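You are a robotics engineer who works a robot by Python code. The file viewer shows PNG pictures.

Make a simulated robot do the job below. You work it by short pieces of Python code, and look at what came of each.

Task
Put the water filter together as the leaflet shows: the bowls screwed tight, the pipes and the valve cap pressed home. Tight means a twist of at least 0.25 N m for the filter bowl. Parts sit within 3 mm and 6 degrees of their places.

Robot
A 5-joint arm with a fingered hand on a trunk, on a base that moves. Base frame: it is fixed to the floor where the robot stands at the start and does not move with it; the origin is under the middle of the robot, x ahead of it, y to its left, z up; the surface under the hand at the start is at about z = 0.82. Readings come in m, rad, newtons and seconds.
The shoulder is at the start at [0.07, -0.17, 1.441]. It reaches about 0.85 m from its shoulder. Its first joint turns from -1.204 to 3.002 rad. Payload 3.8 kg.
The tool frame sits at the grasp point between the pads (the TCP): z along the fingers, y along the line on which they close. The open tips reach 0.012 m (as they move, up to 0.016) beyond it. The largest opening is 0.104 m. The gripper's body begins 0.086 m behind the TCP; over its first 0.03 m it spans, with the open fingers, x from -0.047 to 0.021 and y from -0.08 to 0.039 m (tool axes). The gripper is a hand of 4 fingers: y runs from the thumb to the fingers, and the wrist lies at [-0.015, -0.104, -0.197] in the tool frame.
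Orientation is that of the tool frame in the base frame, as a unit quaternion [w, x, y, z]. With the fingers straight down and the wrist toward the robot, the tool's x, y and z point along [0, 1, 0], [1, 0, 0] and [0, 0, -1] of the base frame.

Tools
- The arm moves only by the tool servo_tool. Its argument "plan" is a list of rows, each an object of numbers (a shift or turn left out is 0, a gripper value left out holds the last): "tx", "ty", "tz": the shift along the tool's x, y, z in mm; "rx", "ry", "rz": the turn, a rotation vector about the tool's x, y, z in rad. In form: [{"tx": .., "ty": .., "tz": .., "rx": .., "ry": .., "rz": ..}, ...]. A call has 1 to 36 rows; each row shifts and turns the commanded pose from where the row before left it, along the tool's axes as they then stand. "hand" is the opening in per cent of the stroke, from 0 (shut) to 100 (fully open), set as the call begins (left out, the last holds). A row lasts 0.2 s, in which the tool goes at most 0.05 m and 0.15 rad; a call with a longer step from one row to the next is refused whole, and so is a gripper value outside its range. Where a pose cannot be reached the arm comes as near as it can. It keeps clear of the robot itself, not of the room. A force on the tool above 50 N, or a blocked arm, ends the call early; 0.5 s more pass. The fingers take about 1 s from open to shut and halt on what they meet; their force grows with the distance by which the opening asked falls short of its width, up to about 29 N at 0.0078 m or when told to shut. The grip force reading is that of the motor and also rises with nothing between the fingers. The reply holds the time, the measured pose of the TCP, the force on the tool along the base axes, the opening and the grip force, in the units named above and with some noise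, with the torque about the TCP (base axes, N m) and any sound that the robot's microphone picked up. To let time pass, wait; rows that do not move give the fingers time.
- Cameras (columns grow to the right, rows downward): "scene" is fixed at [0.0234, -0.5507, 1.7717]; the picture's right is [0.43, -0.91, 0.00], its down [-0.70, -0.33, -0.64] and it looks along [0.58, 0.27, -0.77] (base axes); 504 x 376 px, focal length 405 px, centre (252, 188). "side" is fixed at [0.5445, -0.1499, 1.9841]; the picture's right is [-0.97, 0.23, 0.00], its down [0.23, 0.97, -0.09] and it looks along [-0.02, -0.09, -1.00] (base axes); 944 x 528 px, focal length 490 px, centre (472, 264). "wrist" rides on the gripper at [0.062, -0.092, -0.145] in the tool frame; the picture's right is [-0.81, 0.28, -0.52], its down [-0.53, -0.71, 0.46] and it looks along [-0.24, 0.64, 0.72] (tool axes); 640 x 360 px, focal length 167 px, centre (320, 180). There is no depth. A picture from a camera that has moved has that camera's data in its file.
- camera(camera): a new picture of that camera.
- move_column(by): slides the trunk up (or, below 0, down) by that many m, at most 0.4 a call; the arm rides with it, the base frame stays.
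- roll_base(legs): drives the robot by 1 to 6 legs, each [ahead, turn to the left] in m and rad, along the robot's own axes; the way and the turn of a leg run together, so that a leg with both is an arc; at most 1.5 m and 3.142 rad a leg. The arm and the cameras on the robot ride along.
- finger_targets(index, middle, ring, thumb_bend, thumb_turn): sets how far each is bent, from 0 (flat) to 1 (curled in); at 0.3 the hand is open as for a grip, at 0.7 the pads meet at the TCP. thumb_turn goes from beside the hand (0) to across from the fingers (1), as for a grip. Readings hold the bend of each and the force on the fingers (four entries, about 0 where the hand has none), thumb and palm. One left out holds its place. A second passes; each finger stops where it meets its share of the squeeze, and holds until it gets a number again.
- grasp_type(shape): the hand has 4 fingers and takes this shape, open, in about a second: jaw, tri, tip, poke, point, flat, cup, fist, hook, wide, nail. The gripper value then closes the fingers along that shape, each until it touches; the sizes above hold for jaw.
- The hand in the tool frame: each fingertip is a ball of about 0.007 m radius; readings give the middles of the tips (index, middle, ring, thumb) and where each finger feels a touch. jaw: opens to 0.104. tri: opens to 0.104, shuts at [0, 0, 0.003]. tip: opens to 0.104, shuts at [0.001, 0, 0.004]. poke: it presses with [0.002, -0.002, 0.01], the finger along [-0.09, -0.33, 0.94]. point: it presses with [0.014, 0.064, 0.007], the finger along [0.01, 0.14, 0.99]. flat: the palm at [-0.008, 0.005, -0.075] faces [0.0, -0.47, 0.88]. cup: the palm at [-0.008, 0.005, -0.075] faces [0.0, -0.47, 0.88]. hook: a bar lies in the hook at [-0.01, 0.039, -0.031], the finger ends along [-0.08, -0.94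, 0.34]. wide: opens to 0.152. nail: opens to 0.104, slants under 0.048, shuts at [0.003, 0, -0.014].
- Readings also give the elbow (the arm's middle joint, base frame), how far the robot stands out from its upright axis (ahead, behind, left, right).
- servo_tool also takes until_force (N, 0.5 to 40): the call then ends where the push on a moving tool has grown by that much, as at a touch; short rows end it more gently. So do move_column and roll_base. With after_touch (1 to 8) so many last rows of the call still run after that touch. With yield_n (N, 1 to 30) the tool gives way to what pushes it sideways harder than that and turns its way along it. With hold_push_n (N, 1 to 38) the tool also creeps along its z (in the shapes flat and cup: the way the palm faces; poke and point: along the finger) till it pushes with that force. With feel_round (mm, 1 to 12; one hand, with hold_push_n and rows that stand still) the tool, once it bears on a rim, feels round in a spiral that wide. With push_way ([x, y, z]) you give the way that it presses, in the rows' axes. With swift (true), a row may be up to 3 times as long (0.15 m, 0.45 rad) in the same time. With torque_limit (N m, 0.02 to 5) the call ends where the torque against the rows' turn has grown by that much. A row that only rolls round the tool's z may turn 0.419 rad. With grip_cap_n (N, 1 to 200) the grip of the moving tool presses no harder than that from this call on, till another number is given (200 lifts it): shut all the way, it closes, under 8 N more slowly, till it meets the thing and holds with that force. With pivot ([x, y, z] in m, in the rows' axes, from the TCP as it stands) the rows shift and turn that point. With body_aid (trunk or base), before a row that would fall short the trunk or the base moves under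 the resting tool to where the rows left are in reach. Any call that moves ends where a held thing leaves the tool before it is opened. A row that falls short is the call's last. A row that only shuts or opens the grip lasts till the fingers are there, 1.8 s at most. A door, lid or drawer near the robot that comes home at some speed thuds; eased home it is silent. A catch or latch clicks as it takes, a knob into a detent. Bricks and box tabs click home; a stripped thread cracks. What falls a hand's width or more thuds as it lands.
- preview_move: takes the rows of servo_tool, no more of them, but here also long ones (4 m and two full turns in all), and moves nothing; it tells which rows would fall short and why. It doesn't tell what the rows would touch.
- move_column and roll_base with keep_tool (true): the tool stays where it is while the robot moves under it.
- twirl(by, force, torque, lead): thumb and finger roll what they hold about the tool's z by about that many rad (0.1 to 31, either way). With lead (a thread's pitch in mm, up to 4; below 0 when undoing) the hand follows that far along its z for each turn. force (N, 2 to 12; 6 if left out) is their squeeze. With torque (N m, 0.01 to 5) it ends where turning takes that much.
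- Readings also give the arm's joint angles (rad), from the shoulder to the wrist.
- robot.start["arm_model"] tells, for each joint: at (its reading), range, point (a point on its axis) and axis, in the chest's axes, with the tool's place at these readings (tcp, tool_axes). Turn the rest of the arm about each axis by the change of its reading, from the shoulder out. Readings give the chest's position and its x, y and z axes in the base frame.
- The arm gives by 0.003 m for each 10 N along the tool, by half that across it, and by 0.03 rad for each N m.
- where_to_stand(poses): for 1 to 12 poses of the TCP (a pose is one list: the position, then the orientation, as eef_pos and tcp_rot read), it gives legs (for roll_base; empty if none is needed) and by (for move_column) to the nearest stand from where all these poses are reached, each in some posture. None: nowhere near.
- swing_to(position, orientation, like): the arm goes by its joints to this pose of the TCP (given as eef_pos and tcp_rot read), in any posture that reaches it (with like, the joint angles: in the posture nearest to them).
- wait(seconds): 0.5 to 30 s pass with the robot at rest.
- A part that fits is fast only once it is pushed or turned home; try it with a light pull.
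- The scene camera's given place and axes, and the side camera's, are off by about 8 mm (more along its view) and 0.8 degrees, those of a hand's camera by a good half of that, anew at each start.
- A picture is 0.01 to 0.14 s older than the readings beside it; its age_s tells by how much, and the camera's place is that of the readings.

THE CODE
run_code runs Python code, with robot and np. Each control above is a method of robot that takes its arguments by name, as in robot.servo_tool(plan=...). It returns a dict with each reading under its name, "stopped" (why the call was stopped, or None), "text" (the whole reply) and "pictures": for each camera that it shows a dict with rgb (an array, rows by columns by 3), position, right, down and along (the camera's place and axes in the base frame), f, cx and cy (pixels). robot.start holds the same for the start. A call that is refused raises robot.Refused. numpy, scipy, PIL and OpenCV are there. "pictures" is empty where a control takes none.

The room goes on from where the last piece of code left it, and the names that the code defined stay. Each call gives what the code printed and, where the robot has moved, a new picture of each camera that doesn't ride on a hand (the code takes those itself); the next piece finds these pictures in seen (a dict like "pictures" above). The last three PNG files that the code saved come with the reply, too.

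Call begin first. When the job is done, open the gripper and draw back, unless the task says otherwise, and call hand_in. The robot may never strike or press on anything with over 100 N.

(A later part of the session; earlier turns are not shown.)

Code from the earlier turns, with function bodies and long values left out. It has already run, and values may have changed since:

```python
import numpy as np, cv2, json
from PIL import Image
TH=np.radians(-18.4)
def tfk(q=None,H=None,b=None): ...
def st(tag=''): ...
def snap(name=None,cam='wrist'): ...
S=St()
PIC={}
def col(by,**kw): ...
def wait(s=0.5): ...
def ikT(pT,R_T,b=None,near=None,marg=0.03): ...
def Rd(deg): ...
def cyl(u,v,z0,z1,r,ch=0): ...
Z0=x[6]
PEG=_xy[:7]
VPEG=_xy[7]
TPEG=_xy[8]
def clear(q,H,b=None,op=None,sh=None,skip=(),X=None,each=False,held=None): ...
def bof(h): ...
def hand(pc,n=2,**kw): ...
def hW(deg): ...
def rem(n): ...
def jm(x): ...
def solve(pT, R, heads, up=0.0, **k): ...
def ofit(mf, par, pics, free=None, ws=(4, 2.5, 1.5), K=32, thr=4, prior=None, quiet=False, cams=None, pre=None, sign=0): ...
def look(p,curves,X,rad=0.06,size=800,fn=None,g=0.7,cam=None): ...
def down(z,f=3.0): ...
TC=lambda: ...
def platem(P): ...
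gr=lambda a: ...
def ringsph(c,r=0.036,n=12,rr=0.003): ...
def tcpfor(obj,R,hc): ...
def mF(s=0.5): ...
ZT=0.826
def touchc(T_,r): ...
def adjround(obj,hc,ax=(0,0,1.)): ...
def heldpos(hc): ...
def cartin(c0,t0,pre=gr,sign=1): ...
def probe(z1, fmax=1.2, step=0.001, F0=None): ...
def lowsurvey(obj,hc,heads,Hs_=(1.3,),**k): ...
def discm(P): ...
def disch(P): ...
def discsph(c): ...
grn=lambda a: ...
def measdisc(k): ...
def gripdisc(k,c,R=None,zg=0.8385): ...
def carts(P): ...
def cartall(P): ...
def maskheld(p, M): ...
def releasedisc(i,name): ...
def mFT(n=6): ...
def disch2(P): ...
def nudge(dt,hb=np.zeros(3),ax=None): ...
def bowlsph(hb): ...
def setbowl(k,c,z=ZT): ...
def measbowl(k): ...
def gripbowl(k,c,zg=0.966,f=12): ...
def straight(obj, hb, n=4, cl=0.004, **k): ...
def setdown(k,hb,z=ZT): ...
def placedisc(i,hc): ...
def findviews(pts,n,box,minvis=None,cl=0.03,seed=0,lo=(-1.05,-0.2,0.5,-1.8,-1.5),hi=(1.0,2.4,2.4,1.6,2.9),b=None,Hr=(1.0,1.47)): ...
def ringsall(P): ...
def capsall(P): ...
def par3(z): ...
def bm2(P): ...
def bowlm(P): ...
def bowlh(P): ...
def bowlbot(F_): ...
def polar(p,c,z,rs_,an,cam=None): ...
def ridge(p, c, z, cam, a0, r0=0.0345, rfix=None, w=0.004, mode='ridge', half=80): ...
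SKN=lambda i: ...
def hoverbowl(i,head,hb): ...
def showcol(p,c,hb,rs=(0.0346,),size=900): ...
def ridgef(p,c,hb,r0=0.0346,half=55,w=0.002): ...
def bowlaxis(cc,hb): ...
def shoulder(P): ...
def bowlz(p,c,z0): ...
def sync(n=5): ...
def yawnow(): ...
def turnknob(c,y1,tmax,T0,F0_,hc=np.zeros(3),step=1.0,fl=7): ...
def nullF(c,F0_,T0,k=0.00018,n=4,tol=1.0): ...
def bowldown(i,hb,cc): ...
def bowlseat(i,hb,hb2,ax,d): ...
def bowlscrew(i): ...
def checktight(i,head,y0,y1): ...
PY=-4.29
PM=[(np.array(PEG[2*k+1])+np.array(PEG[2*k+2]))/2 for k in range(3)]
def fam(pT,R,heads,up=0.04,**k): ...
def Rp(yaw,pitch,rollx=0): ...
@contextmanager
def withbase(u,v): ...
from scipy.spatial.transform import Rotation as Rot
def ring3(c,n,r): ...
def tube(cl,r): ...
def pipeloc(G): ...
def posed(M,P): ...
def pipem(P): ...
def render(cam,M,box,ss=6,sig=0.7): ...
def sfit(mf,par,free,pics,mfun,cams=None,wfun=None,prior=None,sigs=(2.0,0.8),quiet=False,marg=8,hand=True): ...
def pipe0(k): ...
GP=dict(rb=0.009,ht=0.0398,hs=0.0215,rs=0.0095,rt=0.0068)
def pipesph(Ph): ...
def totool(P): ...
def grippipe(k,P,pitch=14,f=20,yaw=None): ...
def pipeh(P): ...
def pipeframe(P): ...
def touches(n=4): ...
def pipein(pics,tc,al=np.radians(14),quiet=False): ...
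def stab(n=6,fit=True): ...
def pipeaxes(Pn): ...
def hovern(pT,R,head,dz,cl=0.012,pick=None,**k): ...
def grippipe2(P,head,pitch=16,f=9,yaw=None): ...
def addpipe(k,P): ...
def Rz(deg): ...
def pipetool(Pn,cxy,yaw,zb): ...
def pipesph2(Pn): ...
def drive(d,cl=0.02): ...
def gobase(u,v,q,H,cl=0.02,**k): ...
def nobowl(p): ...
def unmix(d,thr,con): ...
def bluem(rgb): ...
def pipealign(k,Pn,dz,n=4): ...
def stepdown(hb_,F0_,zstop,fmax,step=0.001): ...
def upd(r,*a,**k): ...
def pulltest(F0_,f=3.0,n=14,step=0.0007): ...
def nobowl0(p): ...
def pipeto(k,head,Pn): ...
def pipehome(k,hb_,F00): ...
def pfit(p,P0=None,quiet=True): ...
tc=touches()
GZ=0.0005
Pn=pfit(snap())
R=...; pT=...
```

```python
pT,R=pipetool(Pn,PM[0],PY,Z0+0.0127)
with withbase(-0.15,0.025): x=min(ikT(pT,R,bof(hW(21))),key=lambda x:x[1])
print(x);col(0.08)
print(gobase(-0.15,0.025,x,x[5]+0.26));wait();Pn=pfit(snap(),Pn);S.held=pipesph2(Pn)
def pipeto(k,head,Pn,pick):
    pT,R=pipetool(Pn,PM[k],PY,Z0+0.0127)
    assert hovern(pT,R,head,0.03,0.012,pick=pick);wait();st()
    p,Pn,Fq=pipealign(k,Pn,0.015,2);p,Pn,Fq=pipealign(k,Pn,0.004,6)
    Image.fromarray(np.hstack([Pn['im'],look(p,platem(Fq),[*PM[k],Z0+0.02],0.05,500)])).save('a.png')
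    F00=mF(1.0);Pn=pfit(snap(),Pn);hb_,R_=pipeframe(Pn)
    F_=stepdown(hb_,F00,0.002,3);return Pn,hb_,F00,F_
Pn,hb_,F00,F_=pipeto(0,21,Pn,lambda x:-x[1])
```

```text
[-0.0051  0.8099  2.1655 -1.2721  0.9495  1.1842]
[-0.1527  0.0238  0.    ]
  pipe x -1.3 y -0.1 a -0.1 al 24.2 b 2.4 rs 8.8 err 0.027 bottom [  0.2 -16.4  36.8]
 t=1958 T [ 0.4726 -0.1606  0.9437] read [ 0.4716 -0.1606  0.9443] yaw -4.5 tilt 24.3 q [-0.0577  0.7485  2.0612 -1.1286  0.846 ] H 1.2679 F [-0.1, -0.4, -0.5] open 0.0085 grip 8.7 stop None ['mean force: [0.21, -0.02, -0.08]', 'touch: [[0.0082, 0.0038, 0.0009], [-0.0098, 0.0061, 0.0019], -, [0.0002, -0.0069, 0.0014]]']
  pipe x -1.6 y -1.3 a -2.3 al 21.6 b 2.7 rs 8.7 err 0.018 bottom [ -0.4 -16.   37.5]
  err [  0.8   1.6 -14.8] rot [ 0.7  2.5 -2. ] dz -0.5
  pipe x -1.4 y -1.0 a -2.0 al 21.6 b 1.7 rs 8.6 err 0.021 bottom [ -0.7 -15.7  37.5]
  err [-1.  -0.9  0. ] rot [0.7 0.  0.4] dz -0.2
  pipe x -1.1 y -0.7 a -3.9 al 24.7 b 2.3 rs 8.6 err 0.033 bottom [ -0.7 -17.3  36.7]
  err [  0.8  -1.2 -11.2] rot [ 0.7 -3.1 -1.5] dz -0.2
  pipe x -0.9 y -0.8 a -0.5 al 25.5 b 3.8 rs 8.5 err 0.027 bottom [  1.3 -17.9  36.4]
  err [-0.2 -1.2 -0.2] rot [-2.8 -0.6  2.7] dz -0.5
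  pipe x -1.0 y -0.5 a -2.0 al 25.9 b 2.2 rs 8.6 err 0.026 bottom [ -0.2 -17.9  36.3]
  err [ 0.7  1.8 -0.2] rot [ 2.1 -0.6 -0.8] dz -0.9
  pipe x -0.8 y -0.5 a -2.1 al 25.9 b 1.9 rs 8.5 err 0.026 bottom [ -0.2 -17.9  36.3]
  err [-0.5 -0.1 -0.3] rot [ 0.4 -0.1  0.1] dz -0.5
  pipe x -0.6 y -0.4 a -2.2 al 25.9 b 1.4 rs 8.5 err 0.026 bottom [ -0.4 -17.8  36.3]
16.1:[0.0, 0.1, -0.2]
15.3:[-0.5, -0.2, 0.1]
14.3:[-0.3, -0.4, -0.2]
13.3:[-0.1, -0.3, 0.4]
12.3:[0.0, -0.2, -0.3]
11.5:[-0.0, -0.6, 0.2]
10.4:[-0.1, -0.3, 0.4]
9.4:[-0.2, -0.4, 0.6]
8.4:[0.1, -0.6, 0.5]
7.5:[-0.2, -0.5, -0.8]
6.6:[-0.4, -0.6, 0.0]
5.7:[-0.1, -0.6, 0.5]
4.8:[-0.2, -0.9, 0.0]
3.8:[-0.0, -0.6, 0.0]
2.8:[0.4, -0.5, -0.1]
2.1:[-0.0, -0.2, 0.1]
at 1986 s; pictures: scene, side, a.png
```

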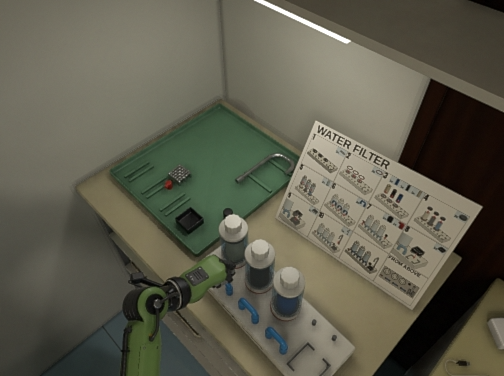

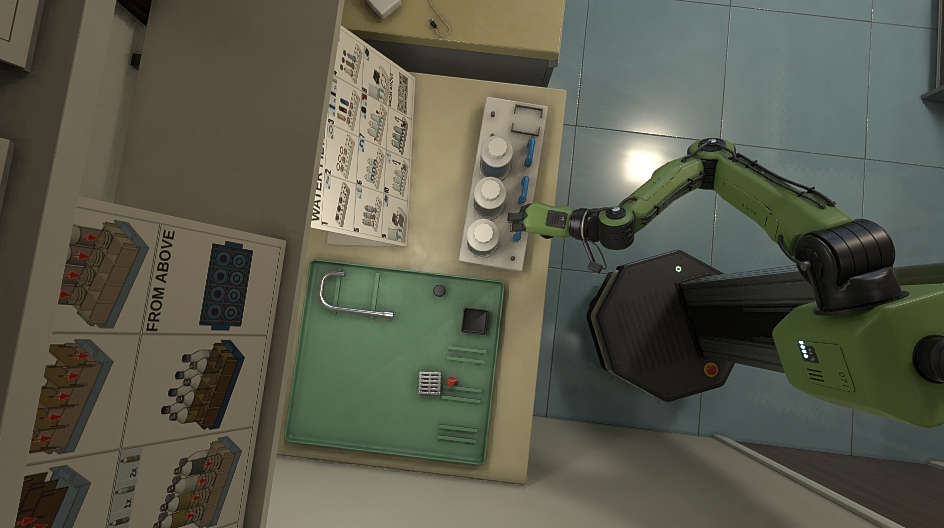

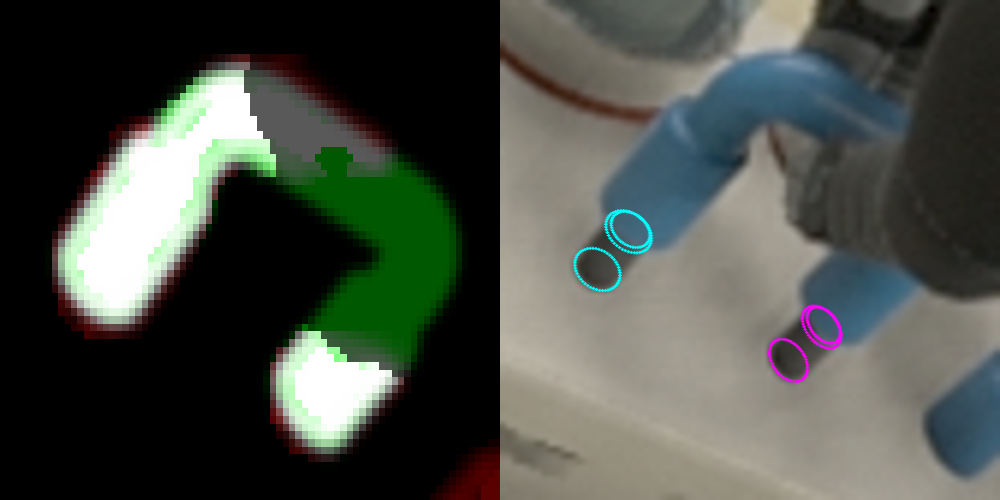

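```python
print(pipehome(0,hb_,F00))
print(list(PIC.keys()))
```

```text
>> heard: snap t=1997
1.5:[0.3, -0.2, -0.0]
0.9:[0.1, -0.2, -0.1]
0.3:[-0.3, -0.7, -0.1]
-0.2:[0.3, -0.5, 0.3]
-0.8:[0.5, -0.4, 0.1]
-1.4:[0.2, -0.4, 0.0]
-2.0:[0.7, -0.5, 0.1]
-2.6:[0.5, 0.3, 0.9]
-3.2:[0.2, 0.1, 0.7]
-3.8:[3.4, 1.3, 0.0]
heard: snap
-4.4:[2.3, 2.1, 0.7]
-5.0:[2.3, 2.7, 2.0]
-5.6:[2.9, 0.9, 2.2]
-6.1:[4.0, 1.3, 4.0]
-6.6:[4.0, 1.6, 4.0]
-6.9:[3.4, -0.1, 3.8]
pull 3.1 1.1 0.2 -2.3 -3.5 [ 5.3  1.2 -3.5]
heard [(1997.3, 'heard: snap')] holds True
True
['w0', 'TL', 'BL', 'BR', 'TR', 'c0', 'c1', 'c2', 'c3', 'c4', 'c5', 'c6', 'c7', 'c8', 'c9', 'c10', 'side0', 'scene0', 't1', 'st1', 't0', 'st0', 't3', 'st3', 't5', 'st5', 't7', 'st7', 'h_tri70', 'h_tri25', 'h_tip70', 'h_tip25', 'h_nail70', 'h_nail25', 'h_jaw70', 'h_jaw25', 'prof_tri100', 'prof_tri80', 'prof_tri52', 'prof_tri25', 'prof_tip45', 'prof_tip15', 'prof_nail40', 'prof_nail15', 'rA', 'rB', 'rC', 'bB', 'bC', 'd3', 'bh0', 'b1', 'b2', 'b3', 'b4', 'b5', 'b6', 'b7', 'b8', 'b9', 't2', 'p1a', 'p1h', 'p1p', 'pp2', 'pp1', 'p3a', 'pp0']
at 2015 s; pictures: scene, side, a.png
```

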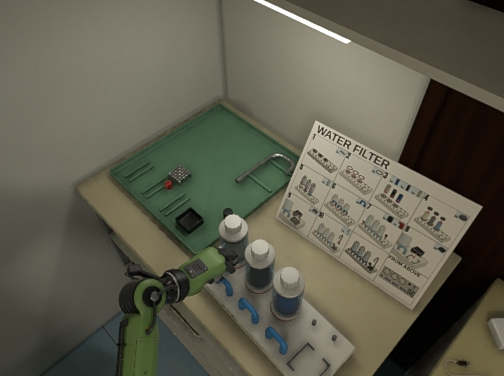

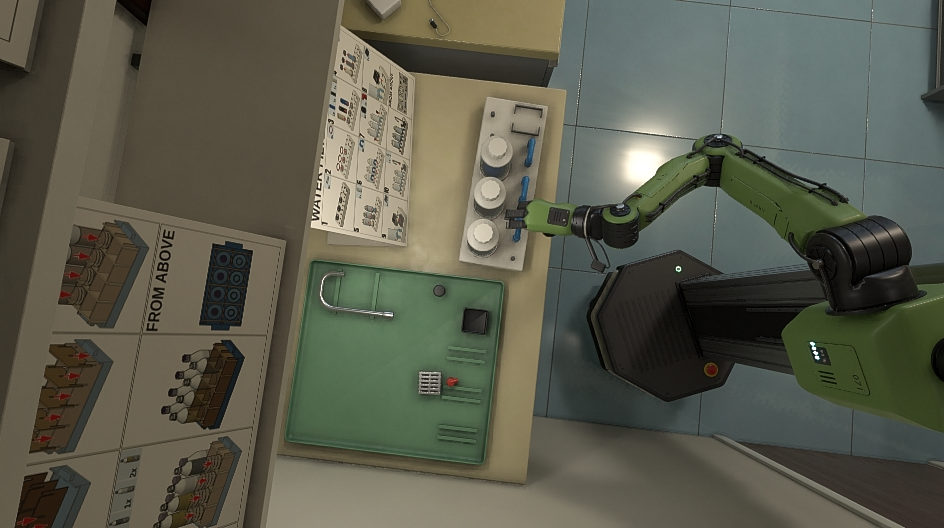

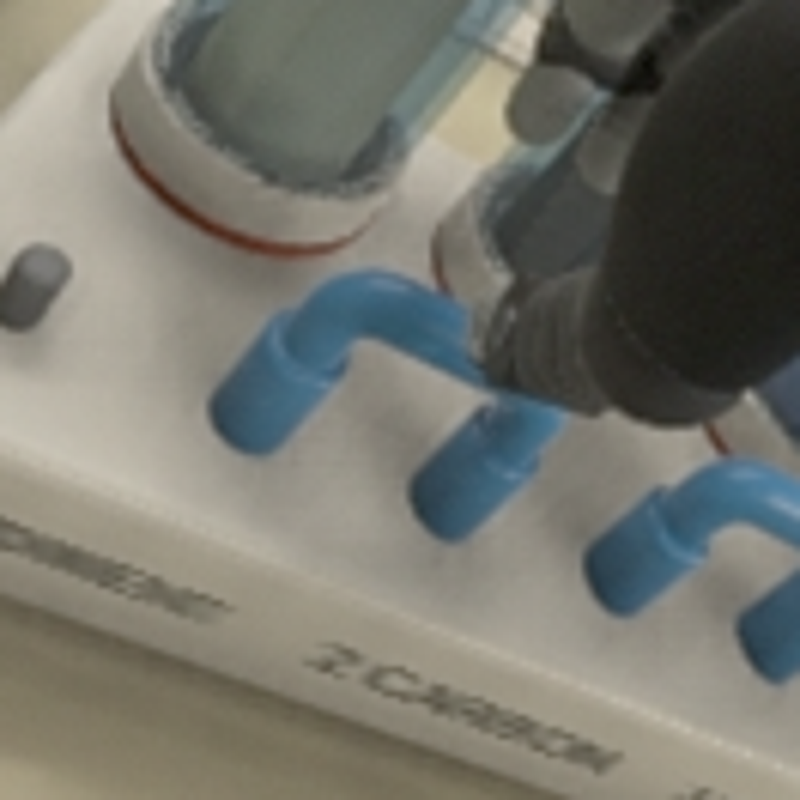

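```python
p=PIC['pp0']
for k in (0,1):
    Pf=sfit(pipem,dict(GP,c=PM[k],a=np.radians(PY+90),z=Z0,t=np.zeros(2)),['c','a','z'],[p],bluem,wfun=nobowl0);print(k,Pf['c']-PM[k],Pf['z']-Z0)
for k in ('BR','TR'):
    Image.fromarray(PIC[k]['rgb']).resize((1600,900),Image.LANCZOS).save(k+'.png')
```

```text
sfit err 0.053 {'c': [0.4731, -0.1618], 'a': 1.4936, 'z': 0.8613}
0 [-0.0003  0.0001] 0.0007941769090659134
sfit err 0.138 {'c': [0.4676, -0.2535], 'a': 1.4839, 'z': 0.8602}
1 [ 0.0009 -0.002 ] -0.00031695374974216595
at 2015 s; pictures: BR.png, TR.png
```

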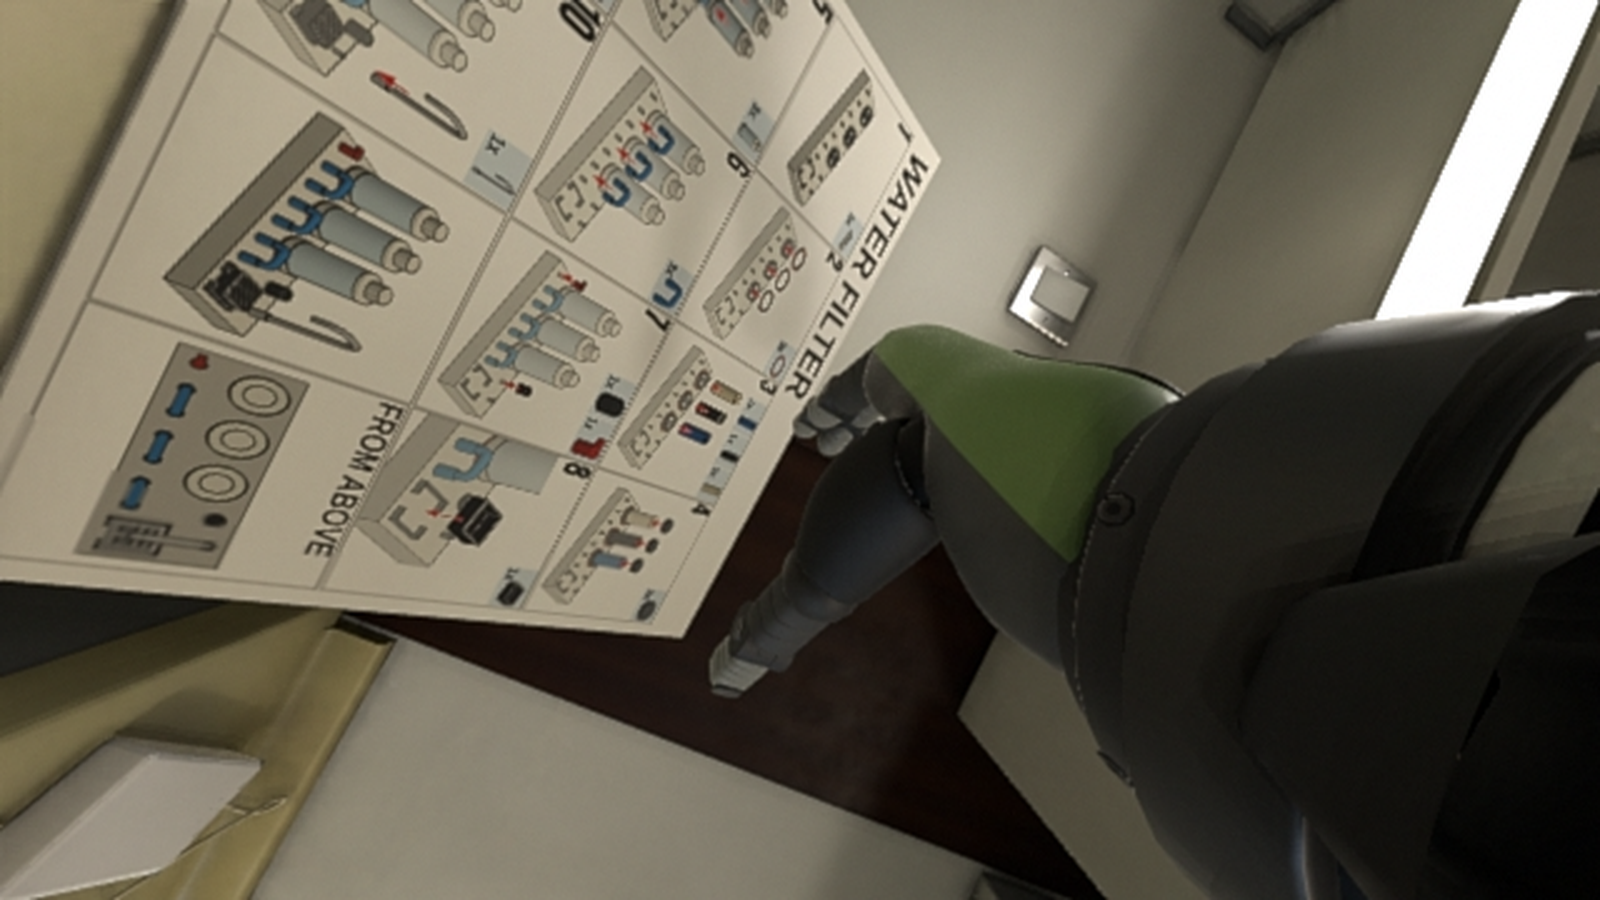

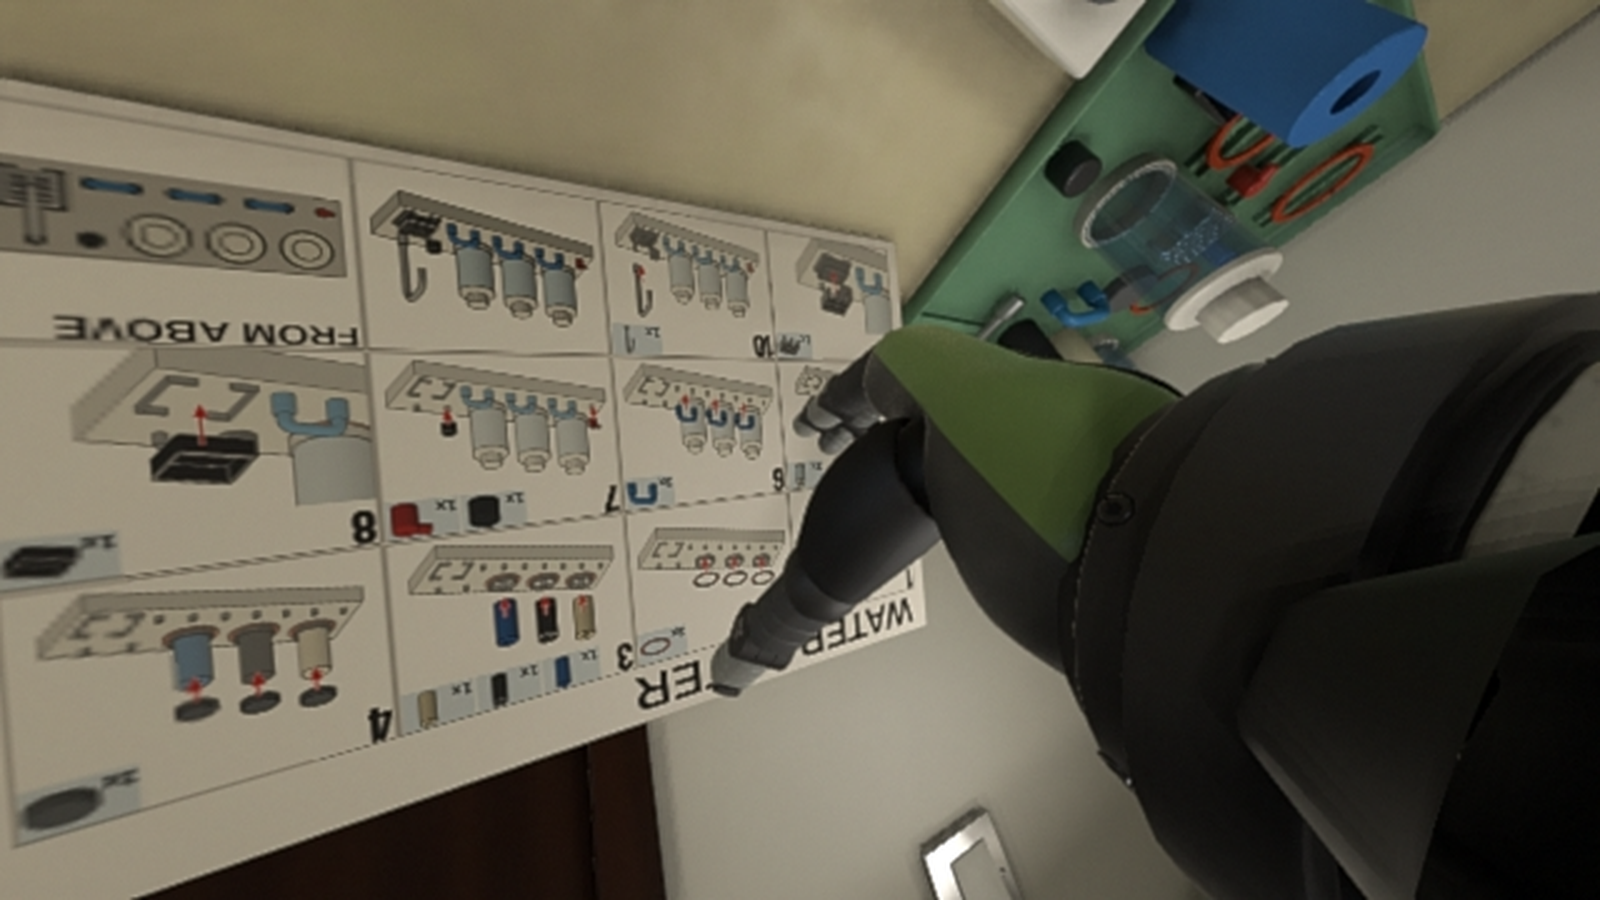

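```python
def best(pT,Rs,heads,up=0.04,**k):
    for nm,R in Rs:
        L=[l for l in solve(pT,R,heads,up,**k) if jm(l[2])>0.15]
        if not L: continue
        m=max(l[0] for l in L);L=[l for l in L if l[0]>m-0.002];l=max(L,key=lambda t:jm(t[2]))
        print('  ',nm,'heads',[round(np.degrees(t[2][6]-TH)) for t in L],'best %.0f'%np.degrees(l[2][6]-TH),l[2][:6].round(2),l[0],l[1])
for u,v in ((-0.06,0.03),(0.04,0.03)):
  with withbase(u,v):
    print('BASE',u,v)
    print('cap pick');best([0.6417,-0.0033,ZT+0.019],[(y,Rd(y)) for y in (-20,0,20,40)],range(0,70,5),op=0.045,sh='tri',skip=('vcap',))
    print('cap place');best([*VPEG,Z0+0.019],[(y,Rd(y)) for y in (-20,-10,0,10,20,40)],range(-20,40,5),op=0.042,sh='tri',skip=('peg7',))
    print('red pick');best([0.5962,0.2017,ZT+0.018],[(y,Rd(y)) for y in (10,40,60,70,80,90,100,110)],range(20,90,5),op=0.03,sh='tip',skip=('red',))
    print('red place');best([*PEG[0],Z0+0.018],[((y,pt),Rp(y,pt)) for y in (-45,-25,-4,15) for pt in (0,12)],range(-10,60,5),op=0.028,sh='tip',skip=('peg0',))
```

```text
BASE -0.06 0.03
cap pick
   -20 heads [35, 40, 45, 50] best 45 [ 0.18  0.58  1.17 -1.06  1.11  1.39] 0.0034 rimR
   0 heads [20, 25, 30] best 30 [ 0.47  0.31  0.75 -0.64  0.47  1.43] 0.0086 floor
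   40 heads [35, 40, 45, 50, 55, 60, 65] best 35 [-0.88  2.27  1.56  0.08  2.2   1.13] -0.0132 b0k
cap place
   -20 heads [-15] best -15 [ 1.77  0.12  0.71 -1.84 -0.04  0.77] 0.0081 plate
   0 heads [5, 30, 35] best 35 [-0.96  1.42  1.2   0.02  1.92  1.35] 0.0082 plate
   10 heads [5, 10, 15, 20, 25, 30, 35] best 5 [-0.88  2.28  1.42  0.22  2.21  1.14] 0.0082 plate
   20 heads [5, 10, 15, 20, 25, 30, 35] best 5 [-0.81  2.27  1.36  0.42  2.07  1.1 ] 0.0082 plate
   40 heads [10, 10, 15, 20, 25, 30, 35] best 10 [-0.79  2.14  1.18  0.75  1.74  1.1 ] 0.0082 plate
red pick
   10 heads [45, 50, 55, 60] best 60 [ 0.17  0.5   1.03 -0.78  0.89  1.44] -0.0139 grid
   40 heads [80, 85] best 85 [-0.93  1.25  1.36 -0.25  1.89  1.36] -0.0108 grid
   60 heads [50, 55, 60, 65, 70, 75, 80, 85] best 85 [-0.87  1.22  1.21  0.09  1.56  1.36] -0.0044 grid
   70 heads [50, 55, 60, 65, 70, 75, 80, 85] best 55 [-0.85  2.12  1.59  0.17  1.92  1.15] -0.0 grid
   80 heads [50, 55, 60, 65, 70, 75, 80, 85] best 55 [-0.81  2.12  1.52  0.35  1.78  1.13] 0.0006 rail4
   90 heads [50, 55, 60, 65, 70, 75, 80, 85] best 55 [-0.78  2.13  1.44  0.55  1.67  1.1 ] 0.0007 rail4
   100 heads [55, 60, 65, 70, 75, 80, 85] best 55 [-0.76  2.17  1.36  0.75  1.57  1.07] 0.0005 rail4
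   110 heads [55, 55, 60, 65, 70, 75, 80] best 55 [-0.72  2.22  1.25  0.99  1.49  1.02] 0.0001 rail4
red place
   (-45, 0) heads [40, 45] best 45 [-0.36  0.68  1.78 -1.5   1.79  1.41] 0.0037 pp0:4
   (-45, 12) heads [50, 55] best 55 [-0.63  0.89  1.97 -1.69  2.16  1.36] 0.0038 plate
   (-25, 0) heads [25, 30, 35, 40, 45, 50] best 45 [-0.48  0.74  1.8  -1.22  1.61  1.42] 0.0039 b0
   (-25, 12) heads [35, 40, 45, 50, 55] best 50 [-0.84  1.19  2.18 -1.51  2.18  1.31] 0.0038 plate
   (-4, 0) heads [10, 15, 20, 25, 50] best 25 [-0.13  0.39  1.63 -0.95  0.67  1.44] 0.001 b0
   (-4, 12) heads [15, 20, 25, 35] best 25 [-0.22  0.64  2.22 -1.32  0.87  1.26] 0.0042 plate
   (15, 0) heads [40, 45] best 45 [-0.89  1.25  1.91 -0.66  1.66  1.37] -0.0083 b0
   (15, 12) heads [20, 25, 30] best 30 [-0.72  1.5   2.25 -0.88  1.67  1.24] 0.0028 b0
BASE 0.04 0.03
cap pick
   -20 heads [35, 40, 45, 50, 55] best 55 [-0.3   0.68  1.49 -1.1   1.55  1.42] 0.0034 rimR
   0 heads [25, 30, 35, 40] best 40 [-0.06  0.47  1.4  -0.86  0.84  1.43] 0.0088 floor
   20 heads [0, 55, 60, 65] best 65 [-0.74  0.95  1.45 -0.43  1.54  1.42] 0.0057 b0k
   40 heads [30, 35, 40, 45, 50, 55, 60, 65] best 65 [-0.82  1.04  1.4  -0.12  1.37  1.41] -0.0133 b0k
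cap place
   -20 heads [30, 35] best 35 [-0.85  1.08  1.35 -0.38  1.85  1.44] 0.0082 plate
   -10 heads [20, 25, 30] best 30 [-0.88  1.2   1.43 -0.29  1.76  1.41] 0.0082 plate
   0 heads [-5, 0, 5, 10, 15, 20, 25, 30] best 30 [-0.86  1.18  1.35 -0.11  1.6   1.41] 0.0082 plate
   10 heads [-5, 0, 5, 10, 15, 20, 25, 30, 35] best 35 [-0.83  1.07  1.14  0.14  1.41  1.44] 0.0082 plate
   20 heads [-5, 0, 5, 10, 15, 20, 25, 30, 35] best 0 [-0.82  2.14  1.68  0.14  1.87  1.18] 0.0081 plate
   40 heads [-5, 0, 5, 10, 15, 20, 25, 30, 35] best 0 [-0.76  2.16  1.54  0.51  1.63  1.14] 0.0081 plate
red pick
   10 heads [50, 55, 60, 65, 70, 75, 80, 85] best 70 [-0.31  0.66  1.66 -1.1   1.34  1.4 ] -0.014 grid
   40 heads [20, 25, 75, 80] best 80 [-0.86  1.15  1.74 -0.61  1.7   1.36] -0.0108 grid
   60 heads [50, 55, 60, 65, 70, 75, 80, 85] best 85 [-0.79  0.97  1.42 -0.16  1.3   1.42] -0.0044 grid
   70 heads [50, 55, 60, 65, 70, 75, 80, 85] best 50 [-0.78  2.25  1.98 -0.14  1.99  1.14] -0.0 grid
   80 heads [50, 55, 60, 65, 70, 75, 80, 85] best 50 [-0.74  2.23  1.93  0.03  1.84  1.13] 0.0005 rail4
   90 heads [50, 55, 60, 65, 70, 75, 80, 85] best 50 [-0.71  2.23  1.87  0.22  1.71  1.11] 0.0007 rail4
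   100 heads [50, 55, 60, 65, 70, 75, 80, 85] best 55 [-0.81  2.08  1.77  0.31  1.47  1.16] 0.0005 rail4
   110 heads [50, 55, 60, 65, 70] best 55 [-0.81  2.12  1.71  0.48  1.36  1.15] 0.0001 rail4
red place
   (-45, 0) heads [45, 50, 55] best 55 [-0.8   0.75  2.08 -1.56  2.23  1.4 ] 0.0037 pp0:4
   (-25, 0) heads [45, 50] best 45 [-0.83  0.97  2.34 -1.53  1.95  1.33] 0.0039 b0
   (-4, 0) heads [20, 25, 35] best 25 [-0.43  0.54  2.27 -1.32  0.87  1.33] -0.0001 b0
   (15, 0) heads [35] best 35 [-0.85  1.13  2.28 -0.93  1.4   1.33] -0.0083 b0
at 2015 s; pictures: none, as the robot has not moved
```

```python
col(0.15);hand(45,2);GZ=0.0035
print(gobase(-0.06,0.03,S.q,1.45))
VC=np.array([0.6417,-0.0033])
print(hovern(np.r_[VC,ZT+0.019],Rp(0,6),27,0.04,pick=lambda x:-abs(x[5]-1.33)));wait();st()
def vcapm(P): return [cyl(*P['c'],P['z'],P['z']+P['h'],P['r'],0.001)]
p=snap('vc');Fv=ofit(vcapm,dict(c=VC,z=ZT,h=0.024,r=0.0138),[p],free=['c','h','r'],ws=(3,2,1.5))
Image.fromarray(look(p,vcapm(Fv),[*VC,0.84],0.04,800)).save('a.png')
```

```text
[-0.0575  0.0303  0.    ]
True
 t=2032 T [ 0.6422 -0.0029  0.8851] read [ 0.6433 -0.0028  0.8852] yaw 0.0 tilt 6.0 q [ 0.356   0.3326  1.3959 -1.0755  0.465 ] H 1.3347 F [-0.3, 0.8, 1.4] open 0.045 grip 0.0 stop None ['mean force: [0.59, 0.02, 0.05]']
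fit n 26 med 0.05 inl 1.00 {'c': [0.6392, -0.0026], 'h': 0.0243, 'r': 0.0136}
at 2032 s; pictures: scene, side, a.png
```

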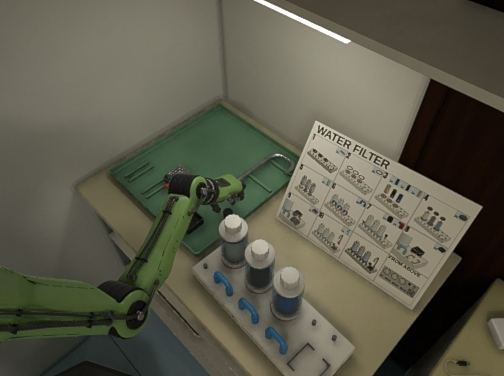

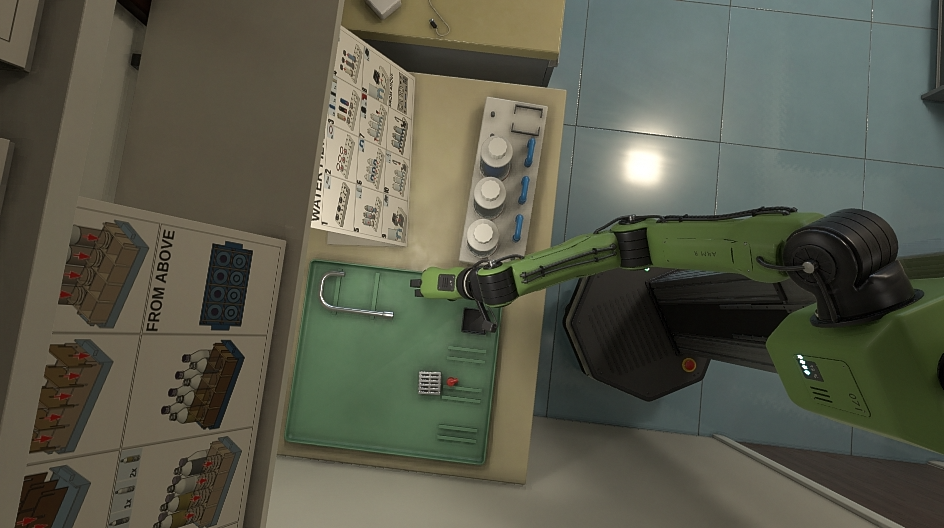

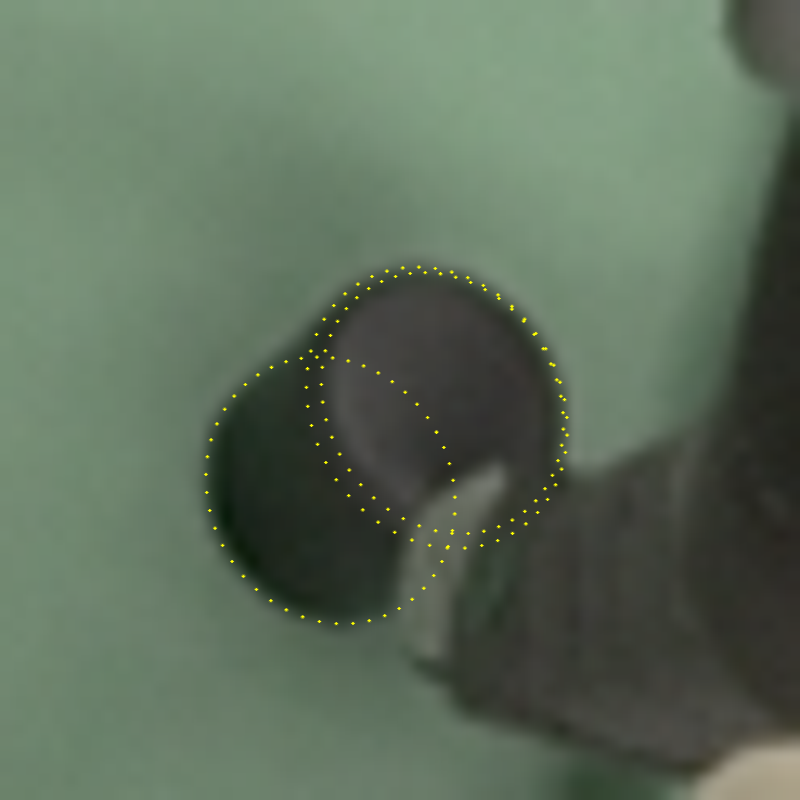

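```python
ims=[look(PIC[k],[],[*Fv['c'],0.838],0.03,500,g=0.5) for k in ('TR','b1','vc')]
Image.fromarray(np.hstack(ims)).save('a.png')
```

```text
at 2032 s; pictures: a.png
```

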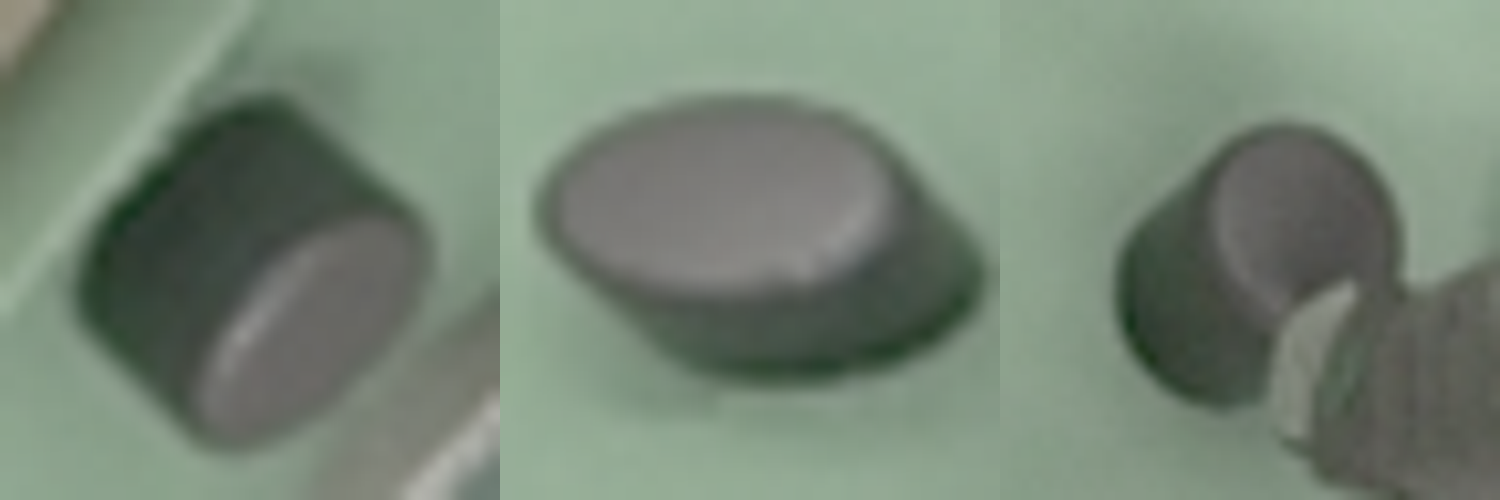

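```python
HC=np.array([-0.0002,0.0,0.0035])
adjround(np.r_[Fv['c'],ZT+0.05],HC);wait();st();p=snap();Fv=ofit(vcapm,Fv,[p],free=['c'],ws=(3,2,1.5))
adjround(np.r_[Fv['c'],ZT+0.04],HC);print(clear(S.q,S.H-0.025,each=3,skip=('vcap',)))
r=down(ZT+0.0185,4);assert not r['stopped'];print(mF())
hand(0,8,grip_cap_n=4);wait(0.6);hand(0,3,grip_cap_n=9);wait();st();S.op=0.03
zg=tfk()[0][2]-ZT;rem('vcap');col(0.01);wait();col(0.03);wait();st()
tc=touches();print(tc);hv=np.r_[touchc([tc],0.0136),zg];print(hv)
def vcaph(P): 
    M=[m@Rot.from_rotvec([*P['t'],0]).as_matrix().T for m in [cyl(0,0,-0.0243+zg-0.0035,zg-0.0035,0.0136)]]
    return [m+np.r_[P['c'],0.0035] for m in M]
p=snap('vch');Fh=ofit(vcaph,dict(c=hv[:2],t=np.zeros(2)),[p],cams=[TC()],prior=dict(c=0.001,t=0.02),ws=(3,2,1.5))
Image.fromarray(look(p,vcaph(Fh),[0,0,0.008],0.035,800,cam=TC())).save('a.png')
```

```text
t=2034 T [ 0.6391 -0.0025  0.8795] read [ 0.6389 -0.003   0.8791] yaw -3.9 tilt 0.0 q [ 0.4165  0.3178  1.3175 -1.1676  0.4954] H 1.3381 F [-0.1, 0.4, 0.3] open 0.045 grip 0.1 stop None ['mean force: [0.18, 0.06, -0.29]']
fit n 28 med 0.05 inl 1.00 {'c': [0.6403, -0.0022]}
{'floor': 0.0079, 'table': 0.0134, 'rimR': 0.0136}
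[-0.0093  0.2498 -0.17  ]
 t=2044 T [ 0.6404 -0.0022  0.8445] read [ 0.6404 -0.0033  0.8445] yaw -3.7 tilt 0.1 q [ 0.4195  0.3145  1.2929 -1.1449  0.492 ] H 1.3090 F [0.1, 0.0, -1.4] open 0.018 grip 9.2 stop None ['mean force: [0.13, 0.31, -0.04]', 'touch: [[0.0071, 0.0101, 0.0041], [-0.0082, 0.0114, 0.0036], -, [-0.0001, -0.0155, 0.0041]]']
 t=2046 T [ 0.6402 -0.0021  0.8843] read [ 0.6392 -0.0016  0.8848] yaw -3.7 tilt 0.1 q [ 0.419   0.3143  1.2932 -1.1448  0.4928] H 1.3490 F [-0.1, -0.2, 0.0] open 0.018 grip 8.8 stop None ['mean force: [-0.17, 0.29, -0.46]', 'touch: [[0.0066, 0.0101, 0.0045], [-0.0063, 0.0126, 0.0029], -, [0.0004, -0.0152, 0.0034]]']
[array([0.0069, 0.01  , 0.004 ]), array([-0.0057,  0.0122,  0.0044]), None, array([-0.0002, -0.0148,  0.0037])]
[ 0.0002 -0.0011  0.0185]
fit n 8 med 0.04 inl 1.00 {'c': [-0.0016, -0.0013], 't': [0.0008, -0.0021]}
at 2051 s; pictures: scene, side, a.png
```

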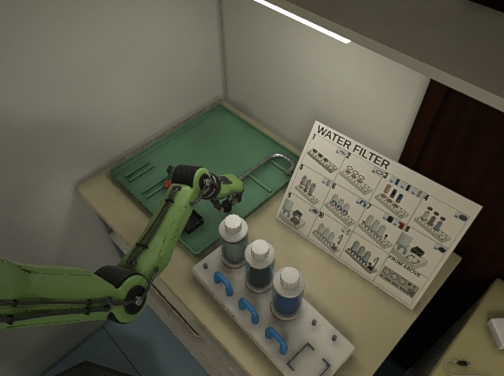

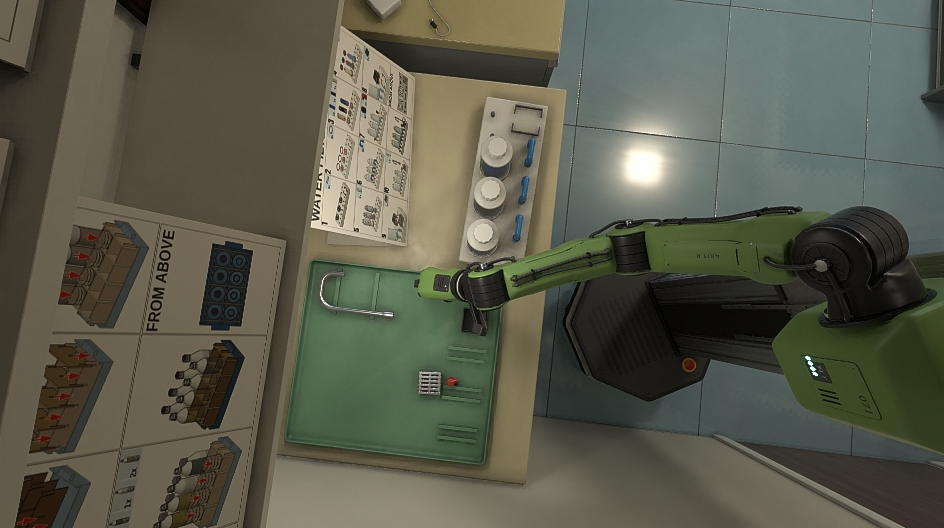

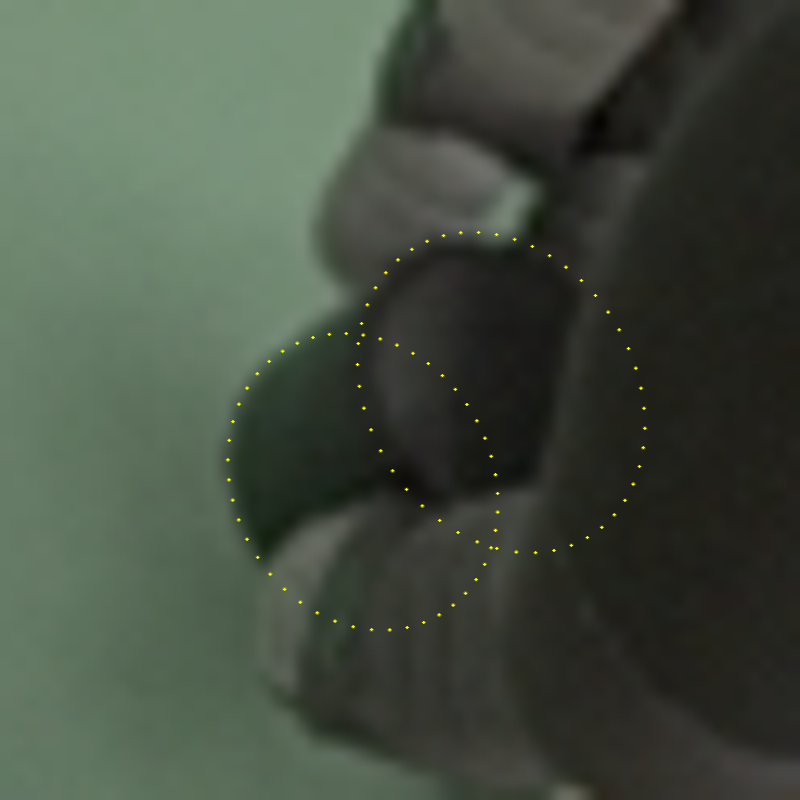

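```python
hv=np.array([-0.0015,-0.0013,zg]);S.held=np.r_[ringsph(hv-[0,0,0.004],0.0105,8,0.004),ringsph(hv-[0,0,0.02],0.0105,8,0.004)]
col(0.05);R=Rd(12);pT=tcpfor([*VPEG,Z0+0.0127],R,hv)
print(hovern(pT,R,20,0.03,0.012,pick=lambda x:x[1]));wait();st()
def pegfit(p,idx):
    A=list(PEG)+[VPEG,TPEG]
    mf=lambda P:[cyl(*(np.array(A[i])+P['d']),Z0,Z0+0.0128,0.0048,0.0007) for i in idx]
    o=ofit(mf,dict(d=np.zeros(2)),[p],pre=gr,sign=1,thr=10,ws=(3,2,1.5),K=24);return o['d'],mf(o)
p=snap('vp');d,M=pegfit(maskheld(p,vcaph(Fh)),[7]);d8,M8=pegfit(maskheld(p,vcaph(Fh)),[8])
Image.fromarray(look(p,M+M8,[*VPEG,0.88],0.08,900)).save('a.png')
```

```text
True
 t=2069 T [ 0.5512 -0.3734  0.9218] read [ 0.551  -0.3738  0.9211] yaw 12.1 tilt 0.0 q [-0.9503  1.8194  1.3415  0.1437  1.9313] H 1.3000 F [-0.3, -0.8, 0.4] open 0.0174 grip 9.1 stop None ['mean force: [-0.03, 0.12, -0.34]', 'touch: [[0.0066, 0.0104, 0.004], [-0.007, 0.0116, 0.0035], -, [0.0009, -0.0146, 0.0033]]']
fit n 11 med 0.17 inl 1.00 {'d': [-0.0011, 0.0004]}
fit n 13 med 0.14 inl 0.92 {'d': [-0.001, 0.0004]}
at 2069 s; pictures: scene, side, a.png
```

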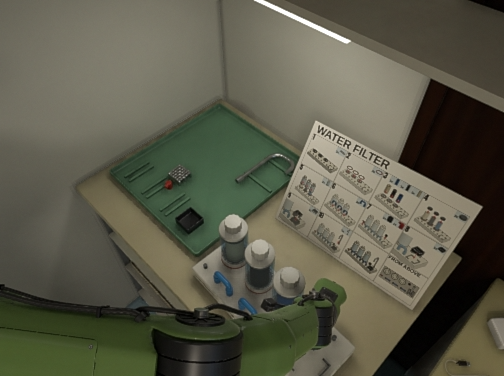

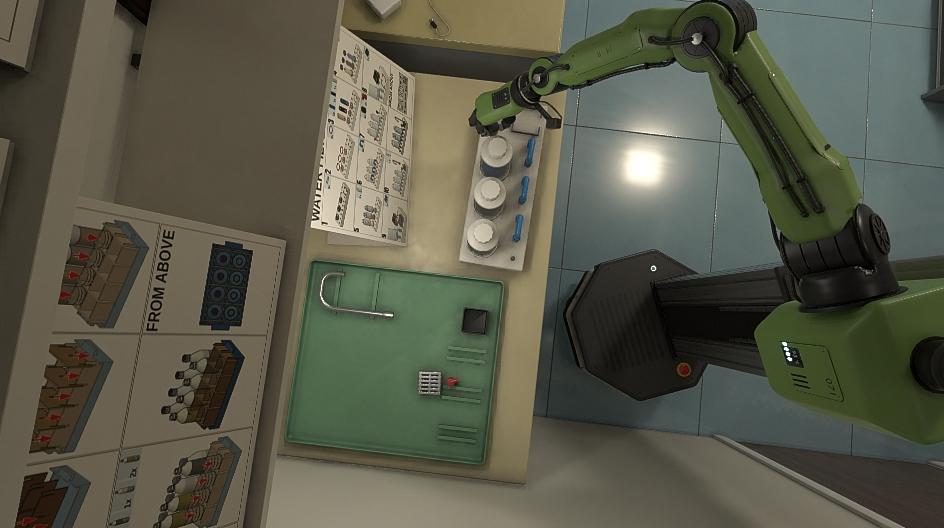

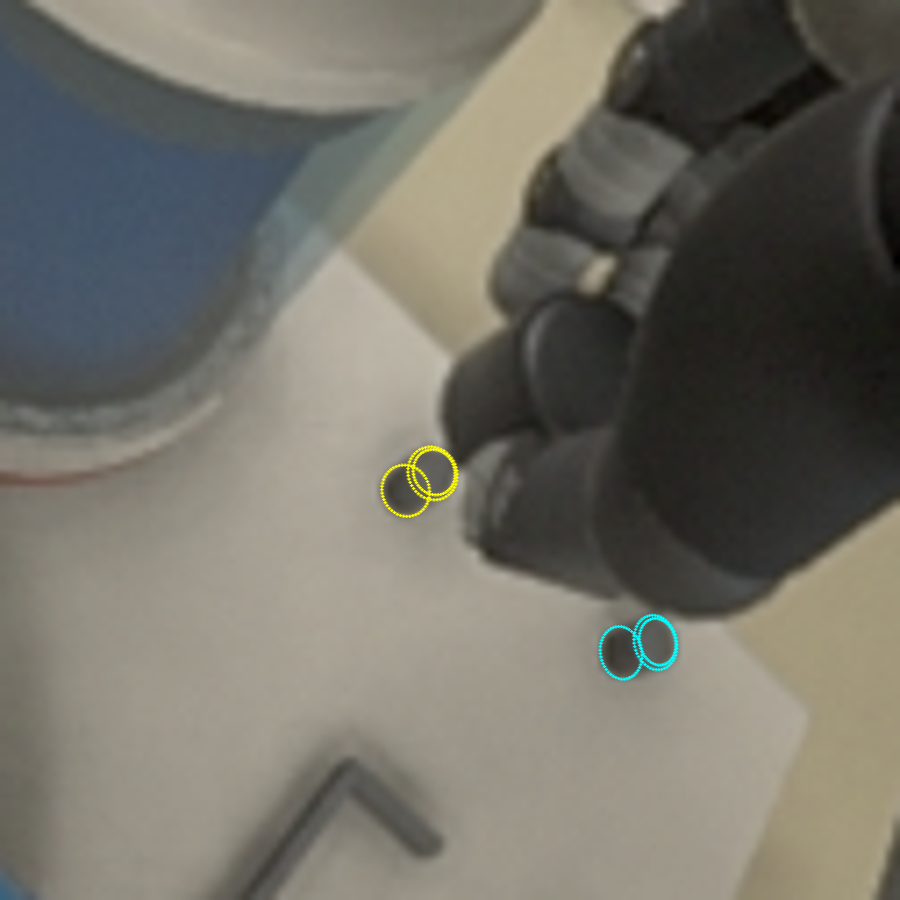

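```python
Fh=ofit(vcaph,Fh,[p],cams=[TC()],prior=dict(c=0.001,t=0.01),ws=(3,2,1.5));print(S.r['touch'])
hv=np.r_[(Fh['c']+hv[:2])/2,zg]
adjround(np.r_[np.array(VPEG)+d,heldpos(hv)[2]],hv);wait();p=snap();d,M=pegfit(maskheld(p,vcaph(Fh)),[7,8]);e=np.array(VPEG)+d-heldpos(hv)[:2];print(e)
if np.linalg.norm(e)>0.0006: adjround(np.r_[np.array(VPEG)+d,heldpos(hv)[2]],hv)
r=down(Z0+0.015+zg,4);F00=mF(1.0)
F_=stepdown(hv,F00,0.002,3)
```

```text
fit n 8 med 0.03 inl 1.00 {'c': [-0.0016, -0.001], 't': [0.0006, -0.0019]}
[[0.0066, 0.0104, 0.004], [-0.007, 0.0116, 0.0035], None, [0.0009, -0.0146, 0.0033]]
fit n 20 med 0.15 inl 1.00 {'d': [-0.0009, 0.0002]}
[0.0002 0.    ]
14.0:[-0.2, 0.0, 0.2]
13.0:[-0.4, -0.2, -0.1]
12.0:[-0.8, 0.1, 0.2]
11.0:[-0.5, -0.1, -0.2]
10.0:[0.3, 0.5, 0.2]
9.0:[-0.4, 0.2, -0.1]
8.0:[-0.1, 0.7, -0.0]
7.1:[-0.3, 0.5, 0.0]
6.1:[-0.2, 0.6, -0.1]
5.2:[-0.5, 0.4, 0.2]
4.1:[-0.4, 1.0, -0.7]
3.2:[-0.5, 0.2, 0.3]
2.1:[0.0, 0.4, 0.2]
at 2088 s; pictures: scene, side
```

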